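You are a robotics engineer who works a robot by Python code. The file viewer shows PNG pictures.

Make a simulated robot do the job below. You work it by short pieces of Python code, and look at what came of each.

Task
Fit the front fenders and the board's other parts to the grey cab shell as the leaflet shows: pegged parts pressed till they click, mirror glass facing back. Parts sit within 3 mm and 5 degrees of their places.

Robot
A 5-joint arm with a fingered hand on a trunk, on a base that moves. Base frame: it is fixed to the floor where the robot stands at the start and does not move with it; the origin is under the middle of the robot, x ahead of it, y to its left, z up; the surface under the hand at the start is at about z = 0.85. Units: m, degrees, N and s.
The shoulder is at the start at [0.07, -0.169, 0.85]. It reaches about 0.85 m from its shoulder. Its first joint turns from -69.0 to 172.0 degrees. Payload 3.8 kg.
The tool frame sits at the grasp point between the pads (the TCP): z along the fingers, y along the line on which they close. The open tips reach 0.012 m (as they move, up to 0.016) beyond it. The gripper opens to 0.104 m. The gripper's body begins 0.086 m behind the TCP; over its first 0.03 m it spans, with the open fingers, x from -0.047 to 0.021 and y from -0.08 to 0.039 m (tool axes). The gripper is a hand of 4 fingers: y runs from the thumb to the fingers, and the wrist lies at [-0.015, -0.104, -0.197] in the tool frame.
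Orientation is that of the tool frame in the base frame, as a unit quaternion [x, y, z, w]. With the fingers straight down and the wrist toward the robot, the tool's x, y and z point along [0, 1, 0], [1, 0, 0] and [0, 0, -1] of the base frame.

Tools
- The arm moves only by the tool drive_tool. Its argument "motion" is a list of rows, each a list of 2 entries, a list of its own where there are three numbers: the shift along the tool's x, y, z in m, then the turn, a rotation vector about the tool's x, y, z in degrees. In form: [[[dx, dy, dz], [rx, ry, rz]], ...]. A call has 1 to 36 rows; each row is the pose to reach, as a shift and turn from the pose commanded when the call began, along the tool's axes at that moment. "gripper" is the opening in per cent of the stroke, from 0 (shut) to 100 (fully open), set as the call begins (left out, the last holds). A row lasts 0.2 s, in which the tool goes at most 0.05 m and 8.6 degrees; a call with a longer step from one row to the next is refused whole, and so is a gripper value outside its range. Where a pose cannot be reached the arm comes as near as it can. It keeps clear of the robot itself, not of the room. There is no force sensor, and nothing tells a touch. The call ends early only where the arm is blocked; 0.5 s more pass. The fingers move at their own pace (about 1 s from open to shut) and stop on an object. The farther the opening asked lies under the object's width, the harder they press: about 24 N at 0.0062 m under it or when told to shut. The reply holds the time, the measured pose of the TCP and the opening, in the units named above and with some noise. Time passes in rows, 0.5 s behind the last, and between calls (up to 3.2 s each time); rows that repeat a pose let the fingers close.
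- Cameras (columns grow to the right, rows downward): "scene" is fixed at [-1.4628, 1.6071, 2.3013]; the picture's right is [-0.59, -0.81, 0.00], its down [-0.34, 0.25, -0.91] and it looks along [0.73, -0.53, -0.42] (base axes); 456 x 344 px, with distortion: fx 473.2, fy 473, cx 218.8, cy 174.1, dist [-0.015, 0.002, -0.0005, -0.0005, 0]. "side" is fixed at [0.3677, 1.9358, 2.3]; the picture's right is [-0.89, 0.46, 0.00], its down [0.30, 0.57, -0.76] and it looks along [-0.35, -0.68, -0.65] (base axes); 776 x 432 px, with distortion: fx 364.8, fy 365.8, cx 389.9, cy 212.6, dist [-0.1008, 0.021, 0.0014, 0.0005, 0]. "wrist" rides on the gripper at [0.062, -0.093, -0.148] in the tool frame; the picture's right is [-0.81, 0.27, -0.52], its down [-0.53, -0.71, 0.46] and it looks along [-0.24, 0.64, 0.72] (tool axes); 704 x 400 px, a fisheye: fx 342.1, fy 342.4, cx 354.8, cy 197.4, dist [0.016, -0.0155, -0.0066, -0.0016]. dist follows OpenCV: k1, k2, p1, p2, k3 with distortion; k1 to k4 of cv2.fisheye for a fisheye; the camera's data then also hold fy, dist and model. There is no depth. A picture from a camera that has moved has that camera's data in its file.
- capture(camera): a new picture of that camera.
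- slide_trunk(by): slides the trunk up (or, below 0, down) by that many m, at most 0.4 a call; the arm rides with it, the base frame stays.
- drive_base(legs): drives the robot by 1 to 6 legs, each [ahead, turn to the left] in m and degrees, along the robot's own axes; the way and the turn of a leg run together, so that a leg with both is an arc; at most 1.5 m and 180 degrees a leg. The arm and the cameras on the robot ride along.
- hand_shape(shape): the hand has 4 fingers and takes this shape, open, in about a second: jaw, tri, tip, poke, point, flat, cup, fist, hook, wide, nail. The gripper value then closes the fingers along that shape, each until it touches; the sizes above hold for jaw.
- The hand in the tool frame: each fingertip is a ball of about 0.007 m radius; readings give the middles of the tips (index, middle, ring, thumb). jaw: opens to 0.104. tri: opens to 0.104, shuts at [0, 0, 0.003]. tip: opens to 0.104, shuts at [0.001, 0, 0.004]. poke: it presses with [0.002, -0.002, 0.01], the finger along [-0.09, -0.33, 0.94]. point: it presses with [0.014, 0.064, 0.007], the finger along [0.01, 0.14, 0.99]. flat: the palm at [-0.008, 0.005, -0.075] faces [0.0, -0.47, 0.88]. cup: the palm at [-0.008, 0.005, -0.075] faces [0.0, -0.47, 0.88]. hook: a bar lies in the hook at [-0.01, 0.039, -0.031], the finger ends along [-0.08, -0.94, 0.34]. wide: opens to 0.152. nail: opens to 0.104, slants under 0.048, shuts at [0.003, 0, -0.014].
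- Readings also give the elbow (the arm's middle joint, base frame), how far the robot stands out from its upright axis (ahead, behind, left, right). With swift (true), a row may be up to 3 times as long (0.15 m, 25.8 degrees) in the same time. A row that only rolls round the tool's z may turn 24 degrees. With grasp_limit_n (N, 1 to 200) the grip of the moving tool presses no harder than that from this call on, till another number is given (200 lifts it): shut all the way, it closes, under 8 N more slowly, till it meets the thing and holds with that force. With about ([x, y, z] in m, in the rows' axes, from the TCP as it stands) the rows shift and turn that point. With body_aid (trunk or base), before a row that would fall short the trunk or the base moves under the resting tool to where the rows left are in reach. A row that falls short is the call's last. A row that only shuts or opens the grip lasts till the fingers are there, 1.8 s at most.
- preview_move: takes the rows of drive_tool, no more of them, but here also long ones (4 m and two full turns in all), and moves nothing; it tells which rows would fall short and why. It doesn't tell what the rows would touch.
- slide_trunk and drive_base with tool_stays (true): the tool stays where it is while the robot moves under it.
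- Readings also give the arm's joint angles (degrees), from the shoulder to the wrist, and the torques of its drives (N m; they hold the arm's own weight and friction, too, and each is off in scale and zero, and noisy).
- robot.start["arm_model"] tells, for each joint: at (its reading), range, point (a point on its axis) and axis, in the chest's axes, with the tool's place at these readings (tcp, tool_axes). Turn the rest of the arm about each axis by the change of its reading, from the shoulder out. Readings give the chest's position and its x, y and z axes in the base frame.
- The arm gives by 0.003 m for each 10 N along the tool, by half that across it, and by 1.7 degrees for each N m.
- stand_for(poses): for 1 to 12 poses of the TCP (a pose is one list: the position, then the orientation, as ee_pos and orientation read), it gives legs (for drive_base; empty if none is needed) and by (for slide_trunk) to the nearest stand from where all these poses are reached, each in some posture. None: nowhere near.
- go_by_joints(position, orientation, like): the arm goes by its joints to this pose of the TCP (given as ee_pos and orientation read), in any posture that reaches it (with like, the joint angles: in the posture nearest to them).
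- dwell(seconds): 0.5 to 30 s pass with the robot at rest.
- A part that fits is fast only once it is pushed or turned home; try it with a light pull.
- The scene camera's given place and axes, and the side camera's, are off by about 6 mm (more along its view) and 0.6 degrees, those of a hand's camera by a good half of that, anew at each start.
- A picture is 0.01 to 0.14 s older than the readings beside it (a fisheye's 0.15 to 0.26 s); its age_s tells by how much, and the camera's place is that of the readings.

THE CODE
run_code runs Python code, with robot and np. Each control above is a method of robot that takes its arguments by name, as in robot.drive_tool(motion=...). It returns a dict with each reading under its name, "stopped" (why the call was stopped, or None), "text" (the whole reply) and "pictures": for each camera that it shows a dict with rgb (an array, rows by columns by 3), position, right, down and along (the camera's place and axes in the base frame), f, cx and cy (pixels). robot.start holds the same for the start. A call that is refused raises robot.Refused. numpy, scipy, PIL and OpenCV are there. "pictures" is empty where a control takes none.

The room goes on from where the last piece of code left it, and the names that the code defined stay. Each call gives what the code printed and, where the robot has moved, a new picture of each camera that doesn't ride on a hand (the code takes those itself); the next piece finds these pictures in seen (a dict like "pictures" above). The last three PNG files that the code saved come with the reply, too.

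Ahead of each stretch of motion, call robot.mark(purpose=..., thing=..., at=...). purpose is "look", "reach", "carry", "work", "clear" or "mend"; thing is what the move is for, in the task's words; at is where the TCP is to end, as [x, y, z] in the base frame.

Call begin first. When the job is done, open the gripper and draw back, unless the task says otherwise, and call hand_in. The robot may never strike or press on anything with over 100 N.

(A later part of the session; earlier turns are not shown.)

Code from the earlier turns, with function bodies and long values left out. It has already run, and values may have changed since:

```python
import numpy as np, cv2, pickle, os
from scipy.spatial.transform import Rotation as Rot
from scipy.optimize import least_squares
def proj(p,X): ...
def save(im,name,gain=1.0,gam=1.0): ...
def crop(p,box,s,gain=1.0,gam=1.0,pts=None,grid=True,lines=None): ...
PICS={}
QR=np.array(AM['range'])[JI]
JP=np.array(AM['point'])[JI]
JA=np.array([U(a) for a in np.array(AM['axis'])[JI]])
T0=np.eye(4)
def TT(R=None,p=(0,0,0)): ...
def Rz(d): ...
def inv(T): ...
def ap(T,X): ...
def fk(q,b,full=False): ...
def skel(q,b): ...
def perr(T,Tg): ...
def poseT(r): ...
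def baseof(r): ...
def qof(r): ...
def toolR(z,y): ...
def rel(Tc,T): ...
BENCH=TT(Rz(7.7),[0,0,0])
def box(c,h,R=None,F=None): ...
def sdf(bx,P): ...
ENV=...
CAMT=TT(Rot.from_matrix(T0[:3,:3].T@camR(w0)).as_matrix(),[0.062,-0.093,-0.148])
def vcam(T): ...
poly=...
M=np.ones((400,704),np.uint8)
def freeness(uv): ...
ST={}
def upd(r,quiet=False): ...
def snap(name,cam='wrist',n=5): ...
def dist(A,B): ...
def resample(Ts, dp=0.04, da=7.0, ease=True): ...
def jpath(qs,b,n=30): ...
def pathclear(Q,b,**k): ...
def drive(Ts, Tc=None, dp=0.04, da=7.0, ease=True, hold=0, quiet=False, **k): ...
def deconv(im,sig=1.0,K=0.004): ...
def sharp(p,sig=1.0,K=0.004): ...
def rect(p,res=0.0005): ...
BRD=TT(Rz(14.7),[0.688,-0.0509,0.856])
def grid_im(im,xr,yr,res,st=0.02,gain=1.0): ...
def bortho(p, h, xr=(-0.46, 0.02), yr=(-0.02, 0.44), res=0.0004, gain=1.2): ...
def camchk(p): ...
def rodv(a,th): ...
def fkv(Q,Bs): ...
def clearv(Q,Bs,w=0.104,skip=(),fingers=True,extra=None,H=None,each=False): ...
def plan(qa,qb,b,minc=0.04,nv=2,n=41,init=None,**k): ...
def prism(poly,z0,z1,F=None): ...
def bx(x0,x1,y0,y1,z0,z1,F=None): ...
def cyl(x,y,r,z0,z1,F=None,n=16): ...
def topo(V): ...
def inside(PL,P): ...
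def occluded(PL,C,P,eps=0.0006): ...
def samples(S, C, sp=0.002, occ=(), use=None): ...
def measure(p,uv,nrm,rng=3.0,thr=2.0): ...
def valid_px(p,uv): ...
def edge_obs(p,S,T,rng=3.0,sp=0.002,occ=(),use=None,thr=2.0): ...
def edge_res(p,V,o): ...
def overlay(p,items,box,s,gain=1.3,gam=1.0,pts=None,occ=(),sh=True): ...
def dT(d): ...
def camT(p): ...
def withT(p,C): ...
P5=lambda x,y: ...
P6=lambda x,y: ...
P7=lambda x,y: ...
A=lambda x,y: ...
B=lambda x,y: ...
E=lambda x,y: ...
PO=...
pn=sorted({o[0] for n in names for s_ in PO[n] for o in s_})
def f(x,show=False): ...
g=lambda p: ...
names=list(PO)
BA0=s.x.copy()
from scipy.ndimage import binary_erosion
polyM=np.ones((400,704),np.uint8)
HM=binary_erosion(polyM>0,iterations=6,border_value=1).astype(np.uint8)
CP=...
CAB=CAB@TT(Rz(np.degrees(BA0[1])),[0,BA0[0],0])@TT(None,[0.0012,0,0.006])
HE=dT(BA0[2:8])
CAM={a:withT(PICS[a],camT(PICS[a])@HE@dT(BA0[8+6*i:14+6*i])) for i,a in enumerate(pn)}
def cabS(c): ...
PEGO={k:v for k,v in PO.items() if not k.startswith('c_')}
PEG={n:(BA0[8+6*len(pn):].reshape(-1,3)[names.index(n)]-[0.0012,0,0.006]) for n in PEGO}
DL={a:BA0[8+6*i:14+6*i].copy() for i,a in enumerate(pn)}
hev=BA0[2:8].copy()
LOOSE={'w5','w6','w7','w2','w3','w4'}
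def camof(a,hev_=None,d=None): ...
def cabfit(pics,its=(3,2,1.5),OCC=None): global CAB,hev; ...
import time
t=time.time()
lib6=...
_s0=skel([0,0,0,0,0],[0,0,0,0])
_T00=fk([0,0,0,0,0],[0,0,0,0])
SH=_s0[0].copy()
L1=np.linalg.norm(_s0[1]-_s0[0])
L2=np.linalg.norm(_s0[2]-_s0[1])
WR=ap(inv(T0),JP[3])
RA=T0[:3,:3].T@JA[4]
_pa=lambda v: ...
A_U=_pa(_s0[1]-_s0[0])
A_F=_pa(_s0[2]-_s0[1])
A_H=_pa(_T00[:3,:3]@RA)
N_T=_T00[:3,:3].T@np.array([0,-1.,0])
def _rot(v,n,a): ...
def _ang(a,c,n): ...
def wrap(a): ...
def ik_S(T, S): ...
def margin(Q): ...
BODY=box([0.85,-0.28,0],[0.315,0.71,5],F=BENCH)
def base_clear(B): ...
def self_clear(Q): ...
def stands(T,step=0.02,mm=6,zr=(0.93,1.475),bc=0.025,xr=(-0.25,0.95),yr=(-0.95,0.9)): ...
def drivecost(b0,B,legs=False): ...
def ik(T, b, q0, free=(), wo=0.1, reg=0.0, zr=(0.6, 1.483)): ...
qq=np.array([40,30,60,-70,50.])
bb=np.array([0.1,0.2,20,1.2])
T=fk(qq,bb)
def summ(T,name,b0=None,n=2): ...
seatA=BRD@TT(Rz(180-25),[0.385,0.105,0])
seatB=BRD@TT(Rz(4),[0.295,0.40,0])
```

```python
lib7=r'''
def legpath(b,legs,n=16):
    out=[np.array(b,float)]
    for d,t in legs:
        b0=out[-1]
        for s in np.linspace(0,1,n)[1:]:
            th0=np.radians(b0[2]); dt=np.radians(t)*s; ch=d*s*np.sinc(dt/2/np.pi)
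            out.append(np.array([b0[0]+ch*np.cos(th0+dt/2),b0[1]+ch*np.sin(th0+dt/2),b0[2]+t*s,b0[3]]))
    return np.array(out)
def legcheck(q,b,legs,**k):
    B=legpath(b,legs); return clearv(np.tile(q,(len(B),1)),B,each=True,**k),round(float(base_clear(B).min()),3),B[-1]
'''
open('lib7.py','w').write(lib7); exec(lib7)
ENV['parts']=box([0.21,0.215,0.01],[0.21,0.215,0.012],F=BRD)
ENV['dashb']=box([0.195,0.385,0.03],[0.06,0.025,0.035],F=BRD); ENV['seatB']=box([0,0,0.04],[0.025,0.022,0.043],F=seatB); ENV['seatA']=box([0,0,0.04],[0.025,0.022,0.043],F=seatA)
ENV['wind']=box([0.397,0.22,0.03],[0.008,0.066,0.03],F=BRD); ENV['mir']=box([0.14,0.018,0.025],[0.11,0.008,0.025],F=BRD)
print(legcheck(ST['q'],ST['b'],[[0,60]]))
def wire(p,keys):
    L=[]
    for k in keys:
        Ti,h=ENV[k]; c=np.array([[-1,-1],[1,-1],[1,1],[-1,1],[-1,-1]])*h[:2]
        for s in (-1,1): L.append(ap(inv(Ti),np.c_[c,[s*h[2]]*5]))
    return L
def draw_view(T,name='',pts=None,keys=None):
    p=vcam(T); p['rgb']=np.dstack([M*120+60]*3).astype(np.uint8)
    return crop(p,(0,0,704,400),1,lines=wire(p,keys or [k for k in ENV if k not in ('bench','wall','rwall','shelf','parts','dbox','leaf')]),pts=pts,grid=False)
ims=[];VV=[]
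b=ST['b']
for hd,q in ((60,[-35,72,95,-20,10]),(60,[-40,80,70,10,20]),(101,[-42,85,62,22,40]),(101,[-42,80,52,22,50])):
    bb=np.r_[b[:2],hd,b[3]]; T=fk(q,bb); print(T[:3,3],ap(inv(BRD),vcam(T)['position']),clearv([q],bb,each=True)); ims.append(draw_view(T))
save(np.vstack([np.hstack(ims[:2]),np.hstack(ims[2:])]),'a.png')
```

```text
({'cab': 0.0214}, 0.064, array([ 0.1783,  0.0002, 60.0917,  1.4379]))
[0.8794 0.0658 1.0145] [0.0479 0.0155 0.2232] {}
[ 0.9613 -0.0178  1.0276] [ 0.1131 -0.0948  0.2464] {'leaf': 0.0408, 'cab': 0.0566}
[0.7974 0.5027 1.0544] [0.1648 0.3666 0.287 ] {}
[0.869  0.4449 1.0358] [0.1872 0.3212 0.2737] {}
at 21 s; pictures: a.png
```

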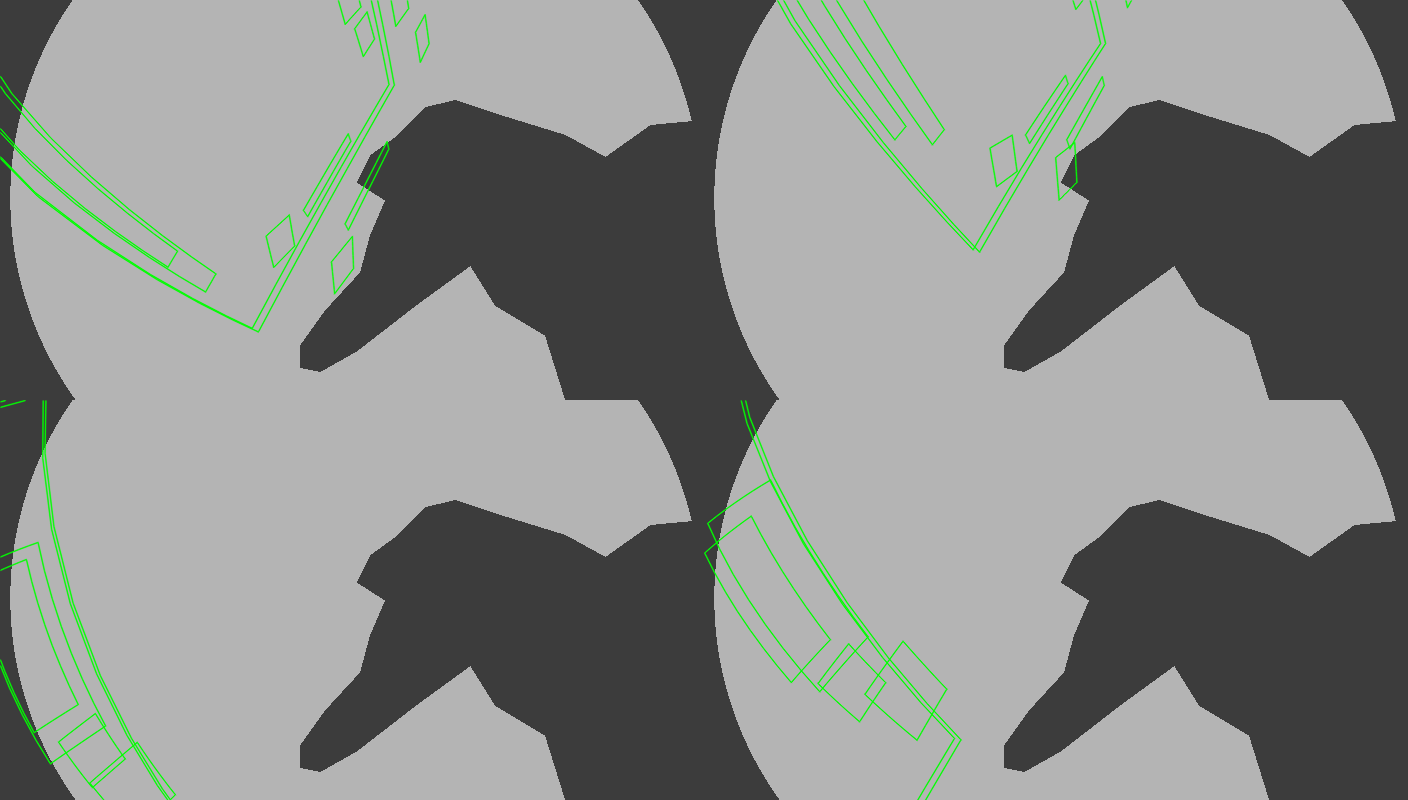

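```python
ims=[]
for q in ([-30,88,85,-5,25],[-35,95,78,10,45],[-30,95,75,-10,35]):
    print(legcheck(q,b,[[0,95]]))
    row=[]
    for hd in (5,62,82):
        bb=np.r_[b[:2],hd,b[3]]; T=fk(q,bb); print('  ',hd,T[:3,3],ap(inv(BRD),vcam(T)['position']),ap(inv(CAB),vcam(T)['position']),T[:3,1],T[:3,2]); row.append(draw_view(T)[:,:500])
    ims.append(np.hstack(row))
save(np.vstack(ims),'a.png')
```

```text
({}, 0.038, array([ 0.1783,  0.0002, 95.0917,  1.4379]))
   5 [ 0.7309 -0.5794  1.1385] [-0.2446 -0.4241  0.3237] [-0.2119 -0.2201  0.2047] [ 0.7465  0.6636 -0.0486] [ 0.5165 -0.6239 -0.5865]
   62 [0.9653 0.148  1.1385] [0.1538 0.0479 0.3237] [0.1283 0.2954 0.2047] [-0.15    0.9875 -0.0486] [ 0.8046  0.0934 -0.5865]
   82 [0.8673 0.4083 1.1385] [0.1603 0.2726 0.3237] [0.1083 0.5193 0.2047] [-0.4787  0.8766 -0.0486] [ 0.7241  0.3629 -0.5865]
({}, 0.038, array([ 0.1783,  0.0002, 95.0917,  1.4379]))
   5 [ 0.7291 -0.5744  1.1426] [-0.2442 -0.4329  0.3538] [-0.2104 -0.2288  0.2348] [0.7499 0.6583 0.0659] [ 0.4621 -0.45   -0.7642]
   62 [0.9602 0.1492 1.1426] [0.1614 0.0434 0.3538] [0.1363 0.2919 0.2348] [-0.1436  0.9874  0.0659] [ 0.629   0.1425 -0.7642]
   82 [0.862  0.4076 1.1426] [0.169  0.271  0.3538] [0.1171 0.5187 0.2348] [-0.4727  0.8788  0.0659] [ 0.5424  0.349  -0.7642]
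({}, 0.038, array([ 0.1783,  0.0002, 95.0917,  1.4379]))
   5 [ 0.7391 -0.6768  1.2082] [-0.2337 -0.4828  0.3758] [-0.1941 -0.2771  0.2568] [ 0.8889  0.4563 -0.0412] [ 0.3781 -0.7814 -0.4964]
   62 [1.0515 0.1018 1.2082] [0.209  0.0251 0.3758] [0.1858 0.2792 0.2568] [ 0.1014  0.994  -0.0412] [ 0.8613 -0.1084 -0.4964]
   82 [0.9641 0.3944 1.2082] [0.22   0.27   0.3758] [0.1679 0.5237 0.2568] [-0.2447  0.9687 -0.0412] [ 0.8465  0.1927 -0.4964]
at 21 s; pictures: a.png
```

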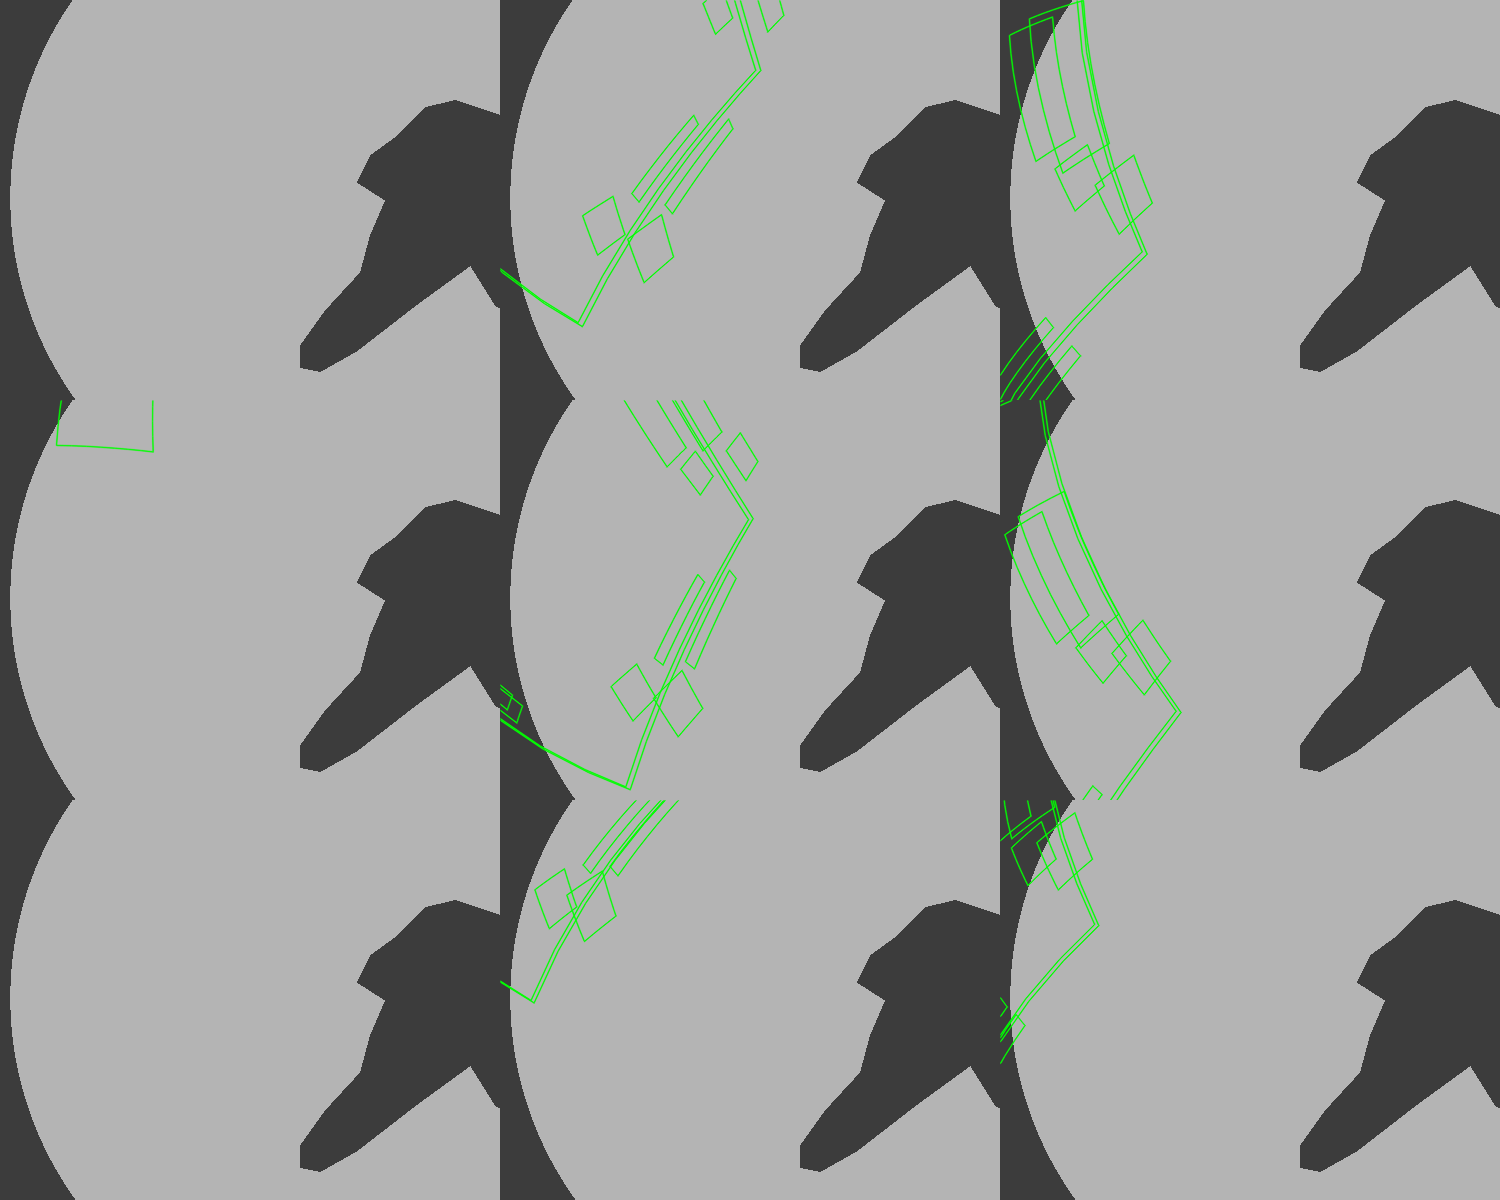

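```python
ims=[]; QC=[]
for tilt,yaw in ((8,95),(15,105)):
    T=TT(toolR([np.sin(np.radians(tilt)),0,-np.cos(np.radians(tilt))],[np.cos(np.radians(yaw)),np.sin(np.radians(yaw)),0]),[0.885,0.1,1.15])
    q,bb,d,a=ik(T,np.r_[b[:2],62,b[3]],[-42,108,82,45,60],wo=0.03); print(q,d,a); QC.append(q)
    print(legcheck(q,b,[[0,95]]))
    row=[]
    for hd in (10,55,78):
        bb=np.r_[b[:2],hd,b[3]]; T=fk(q,bb); print('  ',hd,T[:3,3],ap(inv(BRD),vcam(T)['position']),ap(inv(CAB),vcam(T)['position']),T[:3,1],T[:3,2]); row.append(draw_view(T)[:,:500])
    ims.append(np.hstack(row))
save(np.vstack(ims),'a.png')
Q,Ts=plan(ST['q'],QC[0],b,0.05); print(clearv(Q,b,each=True),self_clear(Q).min(),len(resample(Ts)))
print(robot.preview_move(motion=[rel(Ts[0],T) for T in resample(Ts)])['text'])
```

```text
[-49.2522 105.9168  57.4096  58.753   77.5372] 0.9182399767623093 12.14906534087979
({'shelf': 0.0439, 'cab': 0.0439}, 0.038, array([ 0.1783,  0.0002, 95.0917,  1.4379]))
   10 [ 0.6927 -0.4957  1.1496] [-0.2249 -0.4404  0.4375] [-0.1904 -0.234   0.3185] [0.6648 0.7444 0.0627] [ 0.0164  0.0693 -0.9975]
   55 [0.8927 0.0133 1.1496] [ 0.1382 -0.0787  0.4375] [0.1276 0.1679 0.3185] [-0.0563  0.9964  0.0627] [-0.0374  0.0606 -0.9975]
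   78 [0.8308 0.2914 1.1496] [0.1896 0.1833 0.4375] [0.1479 0.4341 0.3185] [-0.4412  0.8952  0.0627] [-0.0581  0.0412 -0.9975]
[-49.8625 106.6416  57.1966  60.7863  66.8633] 1.084267003175277 14.401585383689515
({'shelf': 0.042, 'cab': 0.0455}, 0.038, array([ 0.1783,  0.0002, 95.0917,  1.4379]))
   10 [ 0.6929 -0.4957  1.1495] [-0.2304 -0.4498  0.4318] [-0.1947 -0.2439  0.3128] [0.5236 0.8501 0.0566] [ 0.0831  0.0151 -0.9964]
   55 [0.8928 0.0134 1.1495] [ 0.1409 -0.0891  0.4318] [0.1316 0.1578 0.3128] [-0.2309  0.9713  0.0566] [ 0.0481  0.0695 -0.9964]
   78 [0.8309 0.2915 1.1495] [0.1962 0.1748 0.4318] [0.1555 0.4264 0.3128] [-0.5921  0.8039  0.0566] [ 0.0171  0.0827 -0.9964]
{'cab': 0.0461} 0.13437165886343305 11
every row is in reach
fingertips at the last pose, as now bent (base frame): [[0.641, -0.537, 1.151], [0.652, -0.55, 1.15], [0.663, -0.563, 1.153], [0.553, -0.614, 1.145]]
at 21 s; pictures: scene, side, a.png
```

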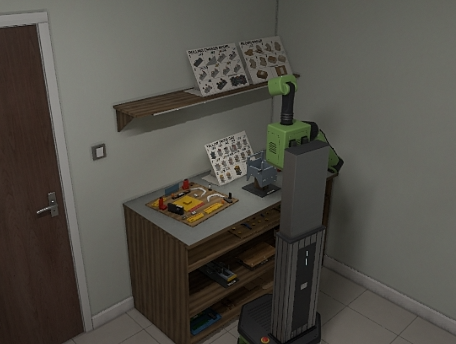

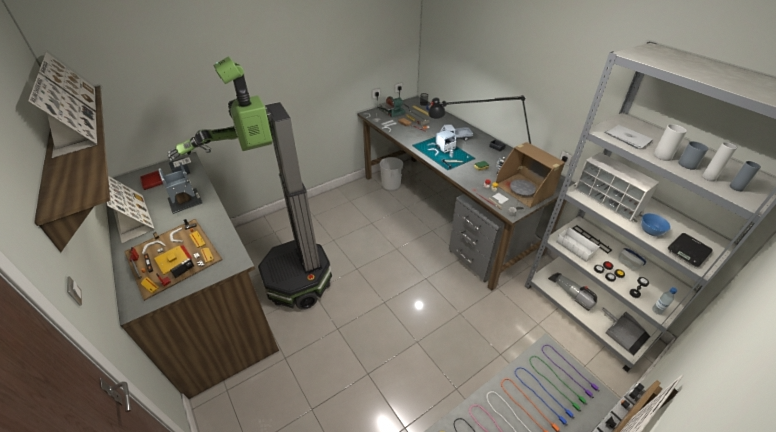

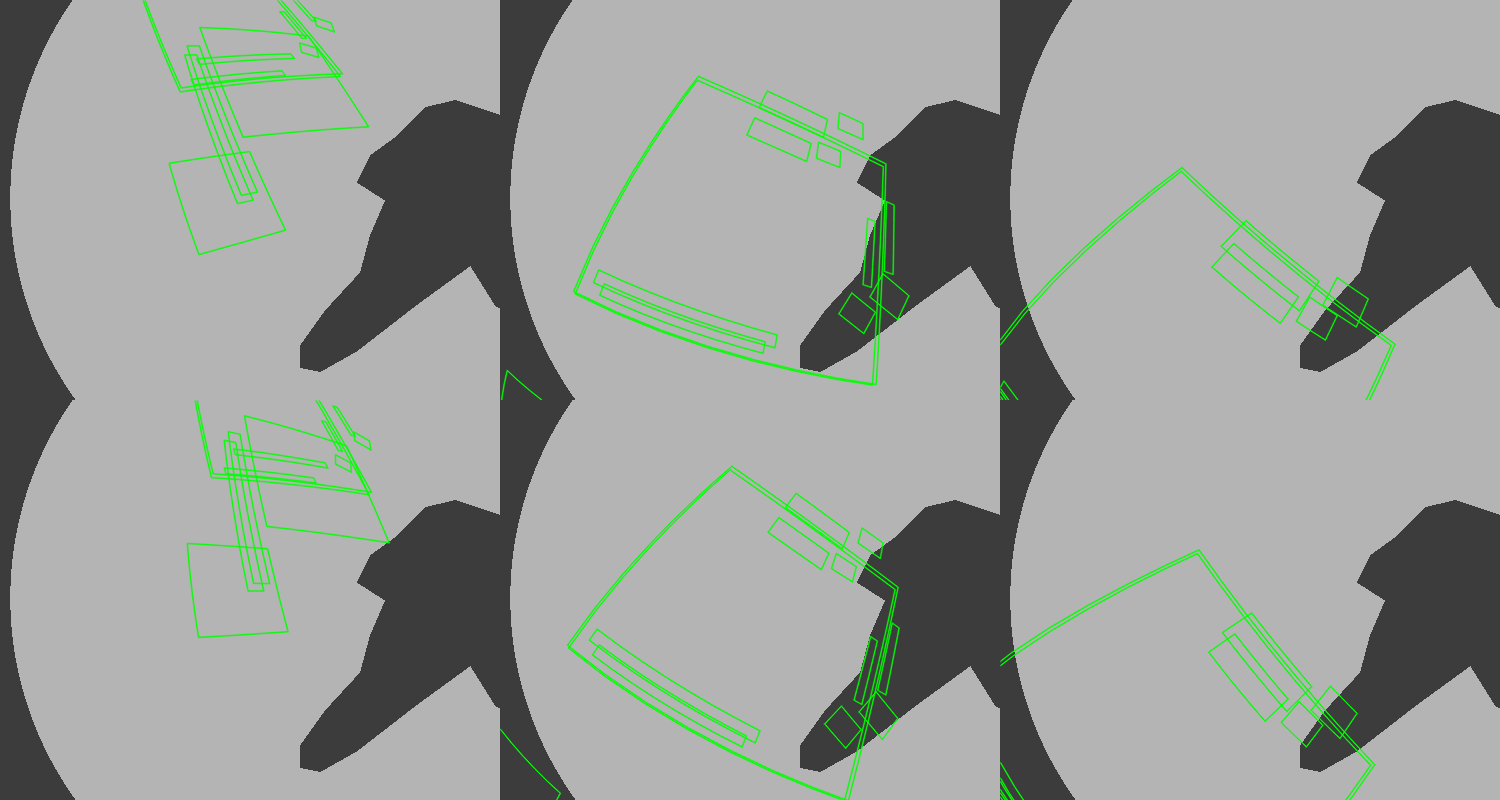

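```python
def look(name,n=6,dw=0.5):
    if dw: upd(robot.dwell(seconds=dw),True)
    p=snap(name,n=n); p['tips']=np.array(ST['r']['fingertips']); p['shape']=ST['r']['shape']; return p
qc=np.array([-47,103,60,50,68.]); print(legcheck(qc,b,[[0,95]]))
Q,Ts=plan(ST['q'],qc,b,0.05); print(clearv(Q,b,each=True))
robot.mark(purpose='reach',thing='seat',at=ap(seatB,[0.016,0,0.062]).tolist())
upd(robot.hand_shape(shape='nail'),True); w7c=snap('w7c')
drive(Ts,gripper=28); w8=look('w8'); print(ST['r']['fingertips'])
upd(robot.drive_base(legs=[[0,55]])); w9=look('w9')
save(crop(sharp(w8),(100,0,560,400),3,1.3),'a.png'); save(crop(sharp(w9),(0,0,480,400),3,1.3),'b.png')
```

```text
({'shelf': 0.0568, 'cab': 0.0368}, 0.038, array([ 0.1783,  0.0002, 95.0917,  1.4379]))
{'cab': 0.0461}
t 24.8 stop None tcp [0.6098, -0.598, 1.1373] q [-47.  102.8  59.8  50.1  68. ] b [ 0.178  -0.0005  0.0917  1.4398] w 0.0292 tq [ 6.81 12.38 -0.54  0.23  0.11]
    joints allow a turn about the tool's z of : [0.0, 0.0]
   err mm [-1.8 -0.9  0.3] deg [ 0.2 -0.  -0.1]
[[0.0025, 0.0219, -0.0141], [-0.0088, -0.0043, -0.0469], [-0.0254, -0.0076, -0.055], [0.0018, -0.0225, -0.0148]]
t 28.4 stop None tcp [0.9155, 0.0219, 1.1368] q [-47.  102.8  59.9  50.2  67.9] b [ 0.1784 -0.0008 55.9365  1.4398] w 0.0292 tq [ 8.21 11.74 -0.34  0.38  0.08]
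at 29 s; pictures: scene, side, a.png, b.png
```

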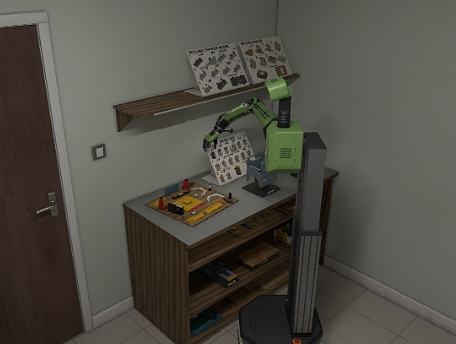

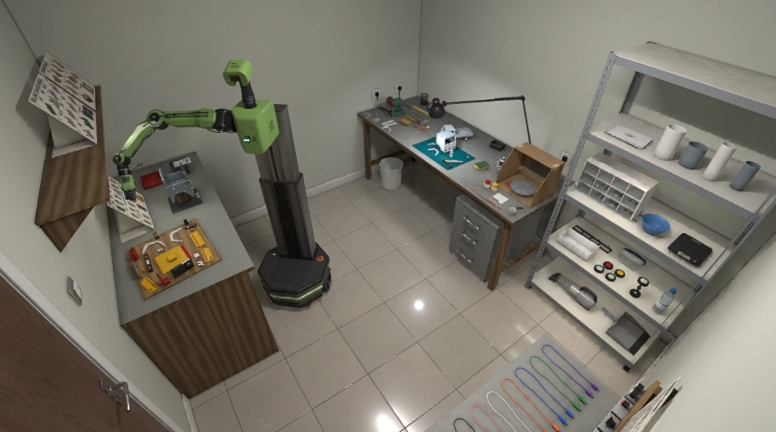

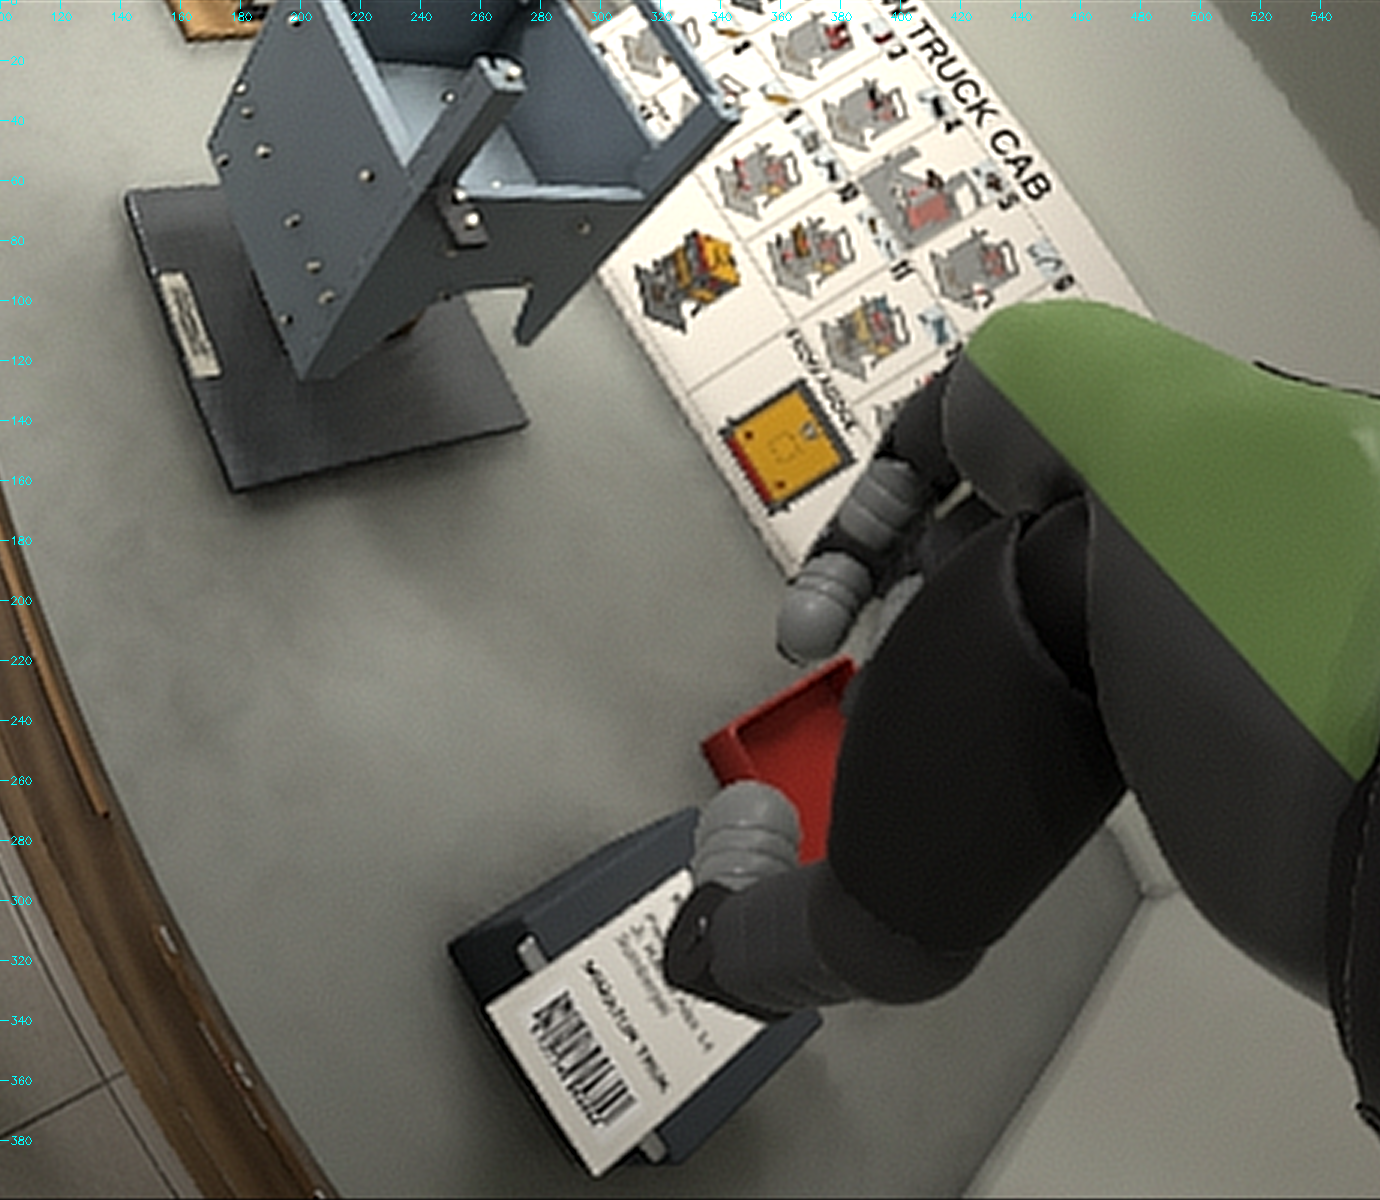

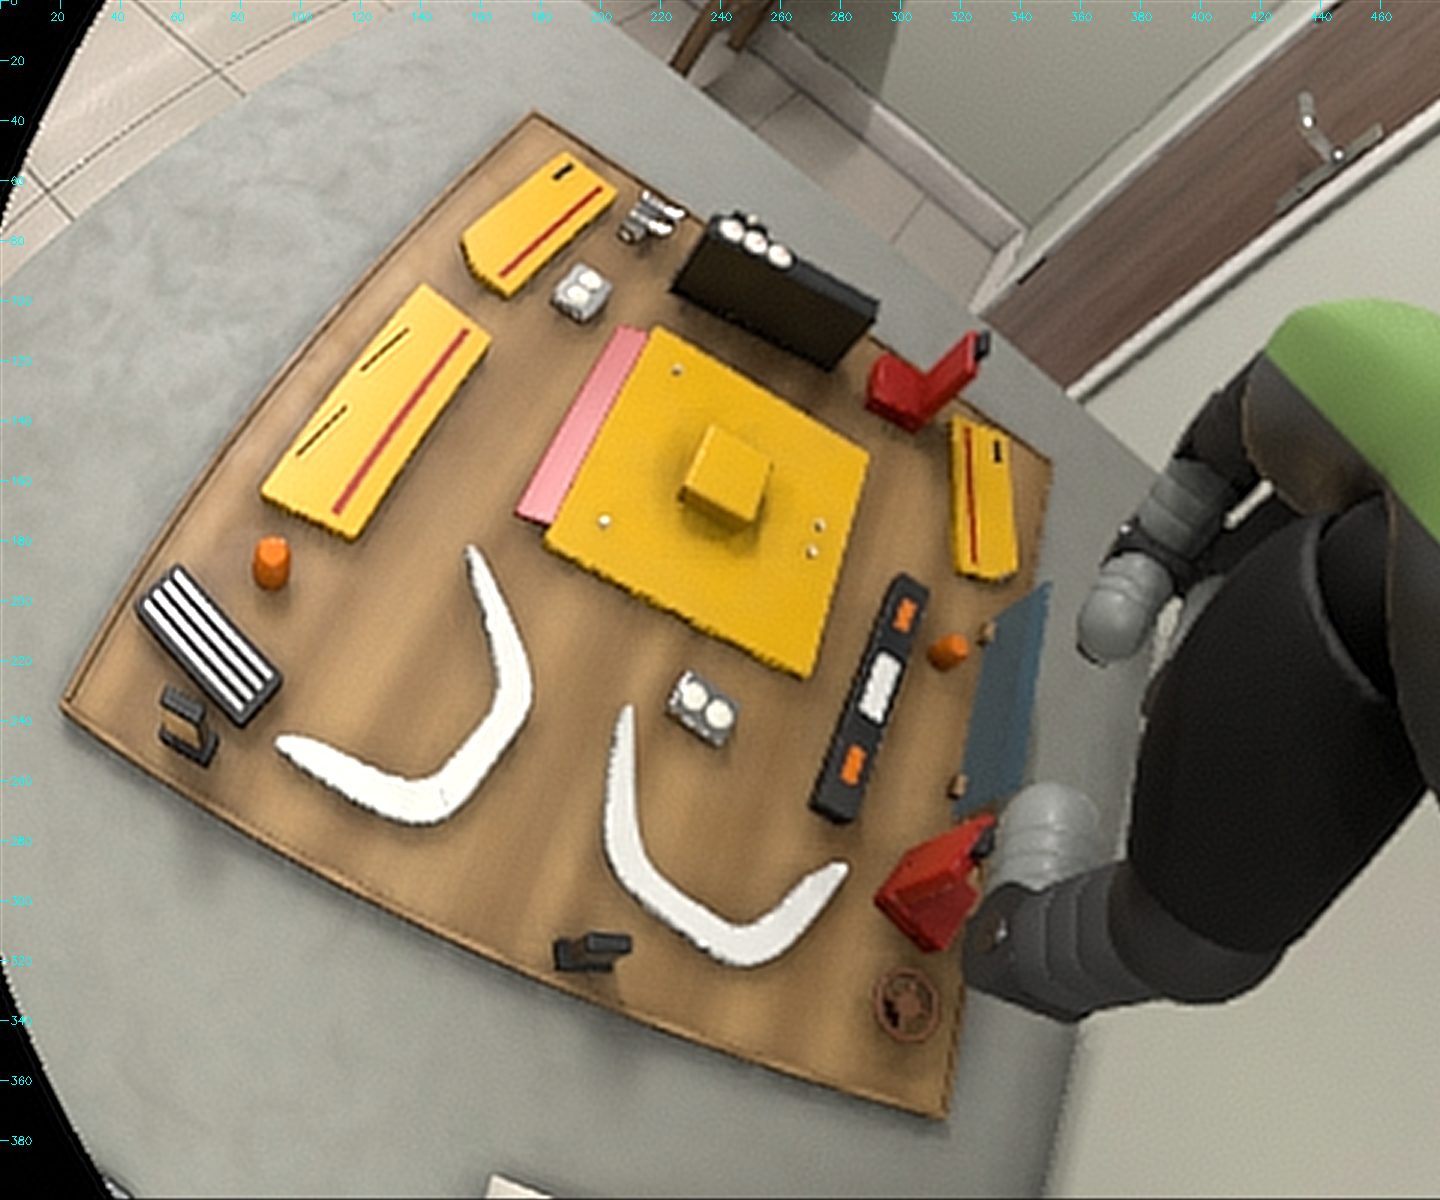

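```python
b=ST['b']; q=ST['q']; b3=np.r_[b[:3],b[3]-0.11]
print(clearv([q],b3,each=True),legcheck(q,b3,[[0,40]]))
upd(robot.slide_trunk(by=-0.11),True); w10=look('w10')
upd(robot.hand_shape(shape='tip'),True); print(ST['r']['fingertips'])
upd(robot.drive_base(legs=[[0,20]])); w11=look('w11')
save(crop(sharp(w10),(0,0,480,400),3,1.2),'a.png'); save(crop(sharp(w11),(0,0,480,400),3,1.2),'b.png')
```

```text
{} ({}, 0.038, array([ 0.1784, -0.0004, 95.8952,  1.3298]))
[[0.0, 0.0564, 0.0031], [-0.0088, -0.0043, -0.0469], [-0.0254, -0.0076, -0.055], [0.0003, -0.0577, 0.0019]]
t 33.9 stop None tcp [0.8663, 0.2676, 1.0263] q [-47.1 102.8  60.1  49.7  67.9] b [ 0.1793 -0.0018 75.5872  1.3308] w 0.099 tq [ 7.87 12.04 -0.63  0.4   0.09]
at 34 s; pictures: scene, side, a.png, b.png
```

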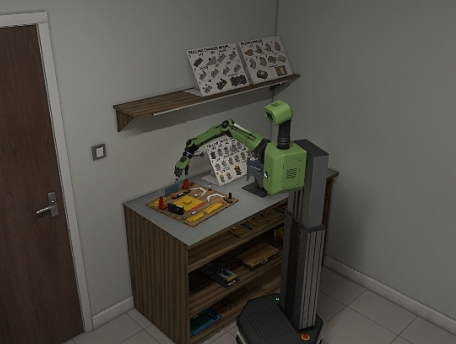

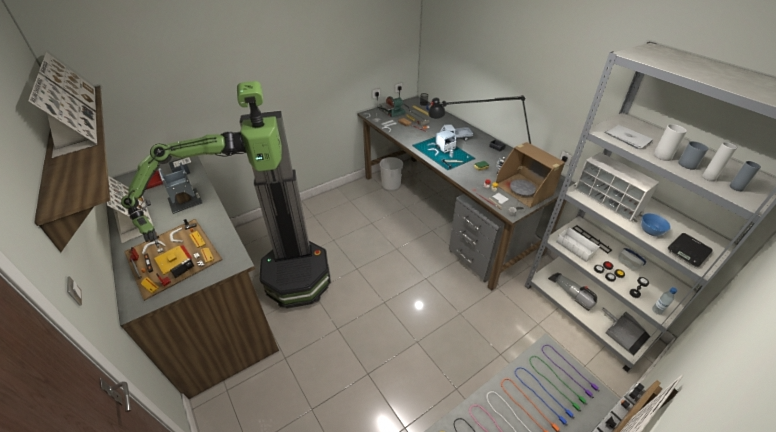

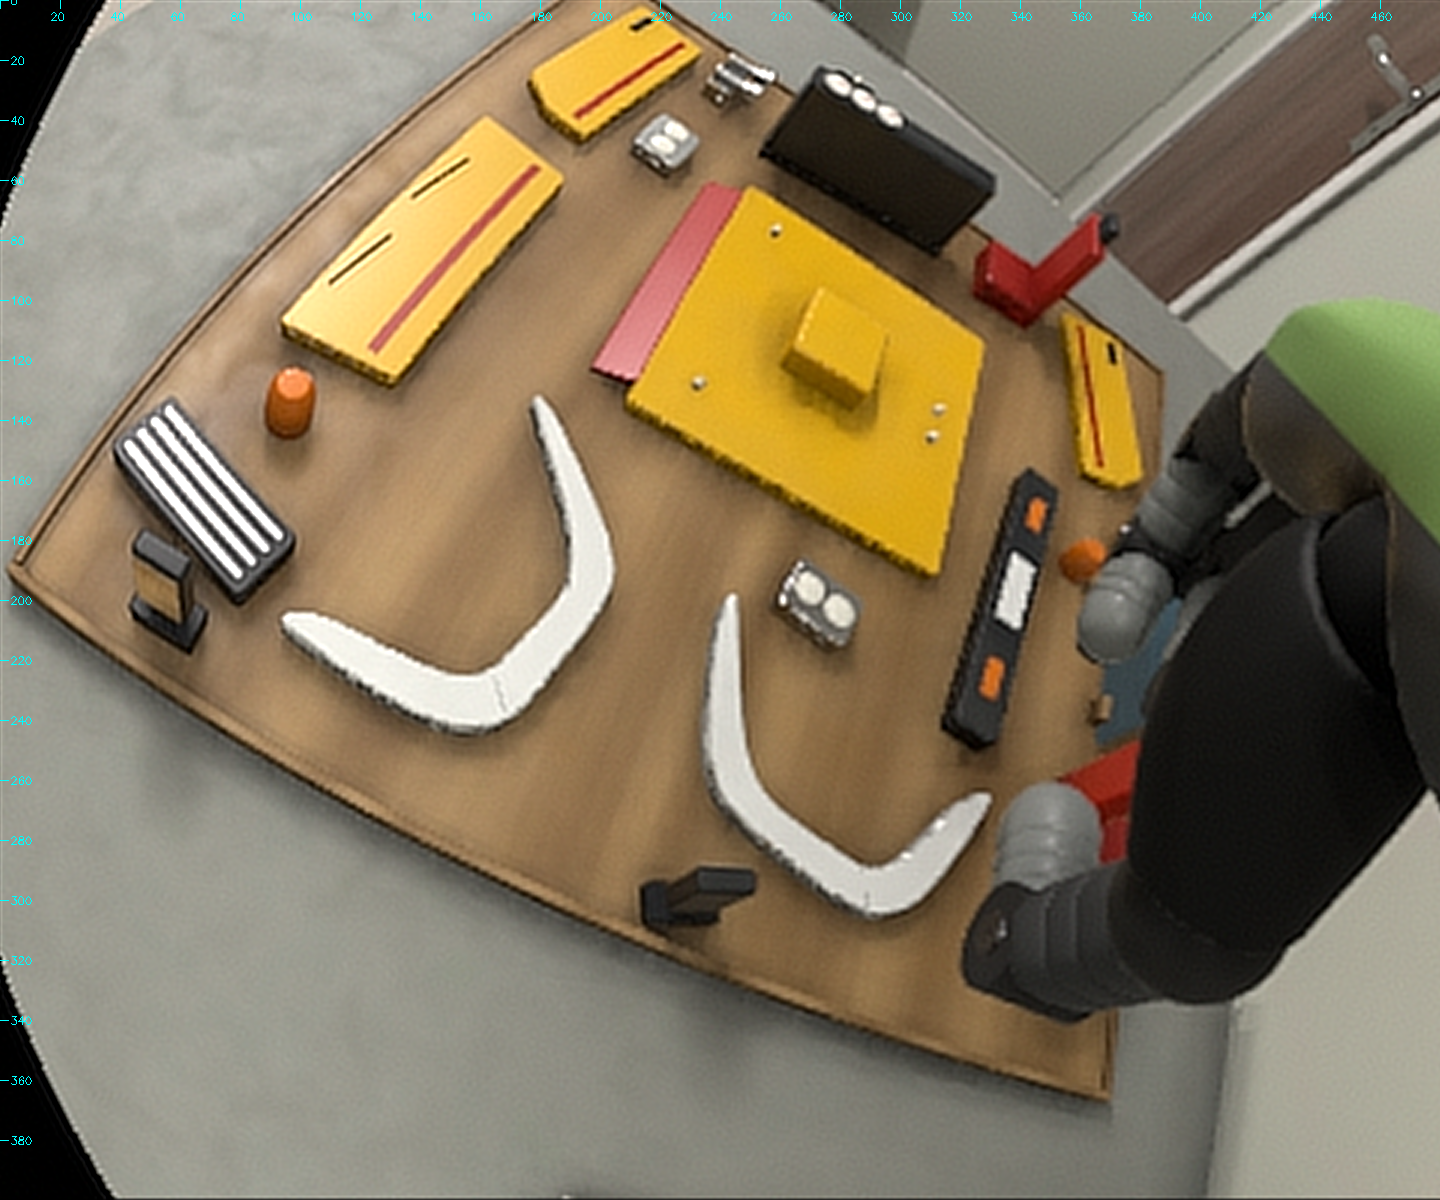

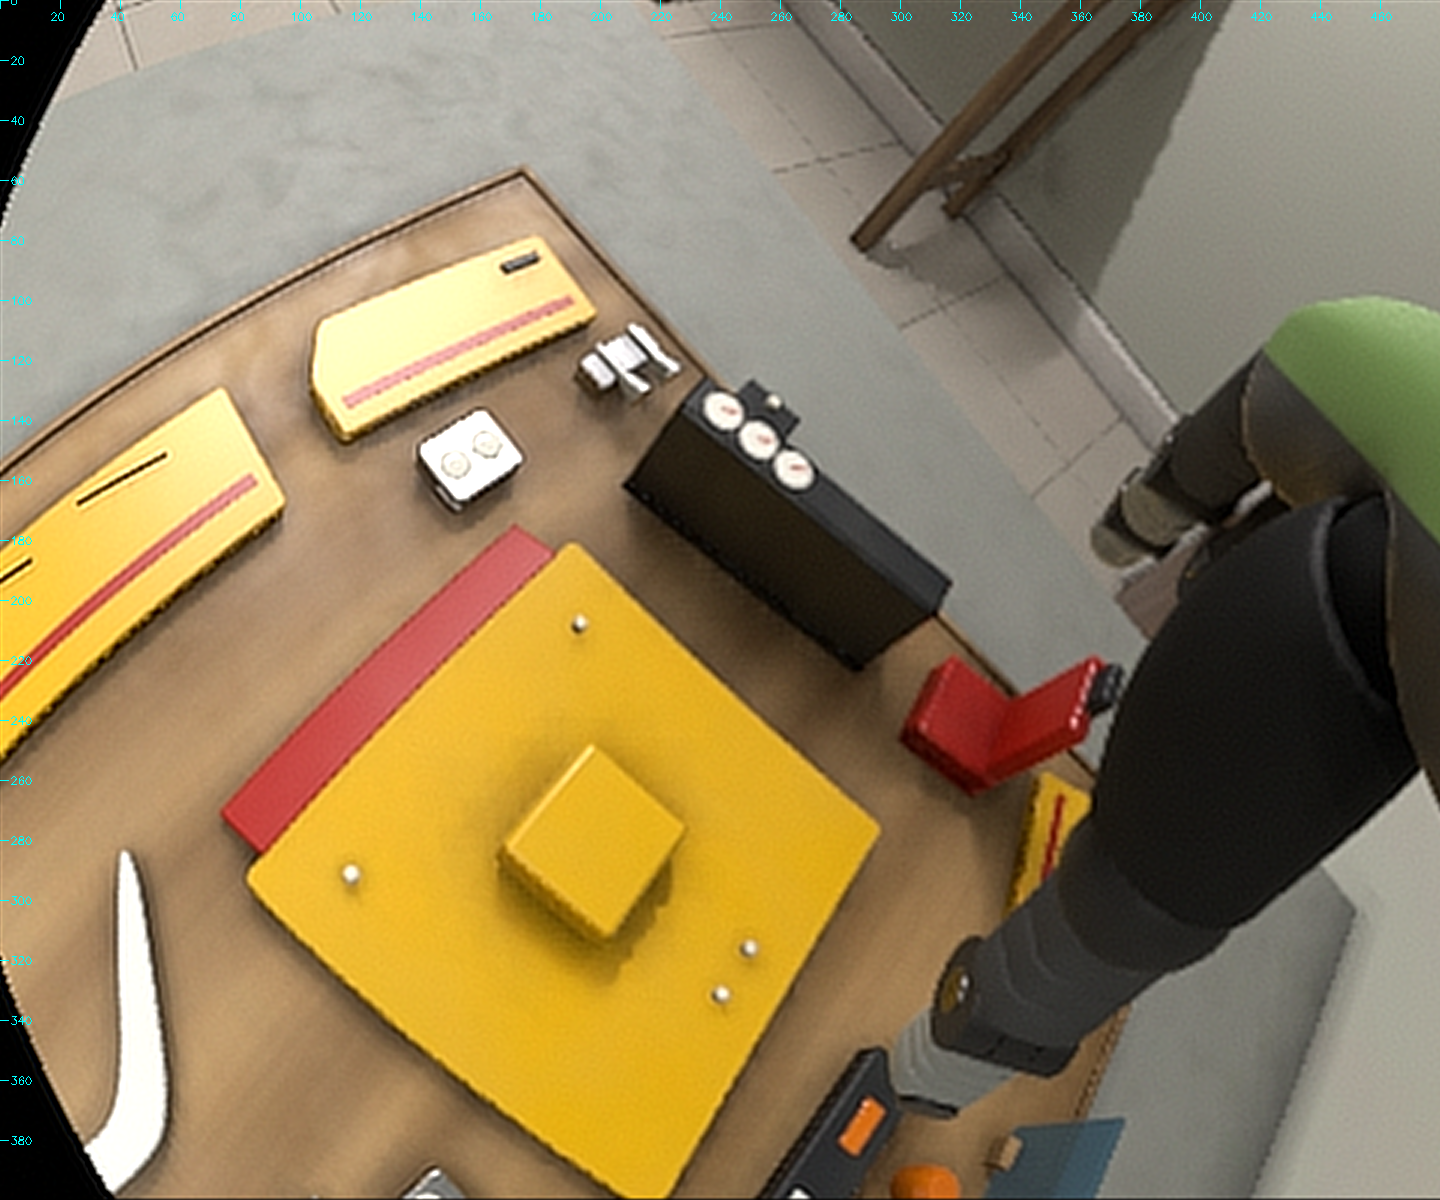

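```python
cs_=[]
for a in PICS:
    if a[0]=='w' and PICS[a].get('r'):
        r=PICS[a]['r']
        for T in (poseT(r),fk(qof(r),baseof(r))): cs_.append(perr(inv(T)@camT(PICS[a]),CAMT))
cs_=np.array(cs_); print(cs_[0::2].mean(0)*1000,cs_[0::2].std(0)*1000); print(cs_[1::2].mean(0)*1000,cs_[1::2].std(0)*1000)
m=cs_.mean(0); CAMT=TT(Rot.from_rotvec(m[3:]).as_matrix()@CAMT[:3,:3],CAMT[:3,3]+m[:3]); print(CAMT)
def toolcam(p): return withT(p,CAMT@dT(hev))
def circ(im,p,box,s,P,r,col=(0,255,0)):
    d=np.linalg.norm(np.array(P)-p['position']); u,v=(proj(p,P)[0]-box[:2])*s; cv2.circle(im,(int(u),int(v)),int(r/d*p['f']*s),col,1,cv2.LINE_AA)
ims=[]
for p in (w11,w10):
    c=toolcam(p); box_=(280,120,460,390); im=crop(sharp(c),box_,4.2,1.5,0.7)
    for t in p['tips'][[0,3]]:
        circ(im,c,box_,4.2,t,0.007)
        if p is w11:
            for dz in (0.01,0.02,0.03): circ(im,c,box_,4.2,t-[0,0,dz],0.007,(255,0,255))
    ims.append(im)
save(np.hstack(ims),'a.png')
sd=snap('sd1','side',10); sc=snap('sc1','scene',10)
save(np.hstack([crop(sharp(sd,0.6),(115,175,175,250),12,1.3),crop(sharp(sc,0.6),(160,120,220,195),12,1.8)]),'b.png')
```

```text
[-0.2638  0.6852  1.0728 -1.6717 -0.0934  0.9823] [1.1178 1.32   1.2134 0.8867 1.3614 1.3979]
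[-0.2836  0.4223  1.1911 -1.9772  0.0414  1.1136] [0.7111 1.4268 0.8691 0.9876 1.3464 0.9808]
[[-0.8106 -0.5327 -0.2434  0.0617]
 [ 0.2752 -0.7133  0.6445 -0.0924]
 [-0.5169  0.4554  0.7248 -0.1469]
 [ 0.      0.      0.      1.    ]]
at 34 s; pictures: a.png, b.png
```

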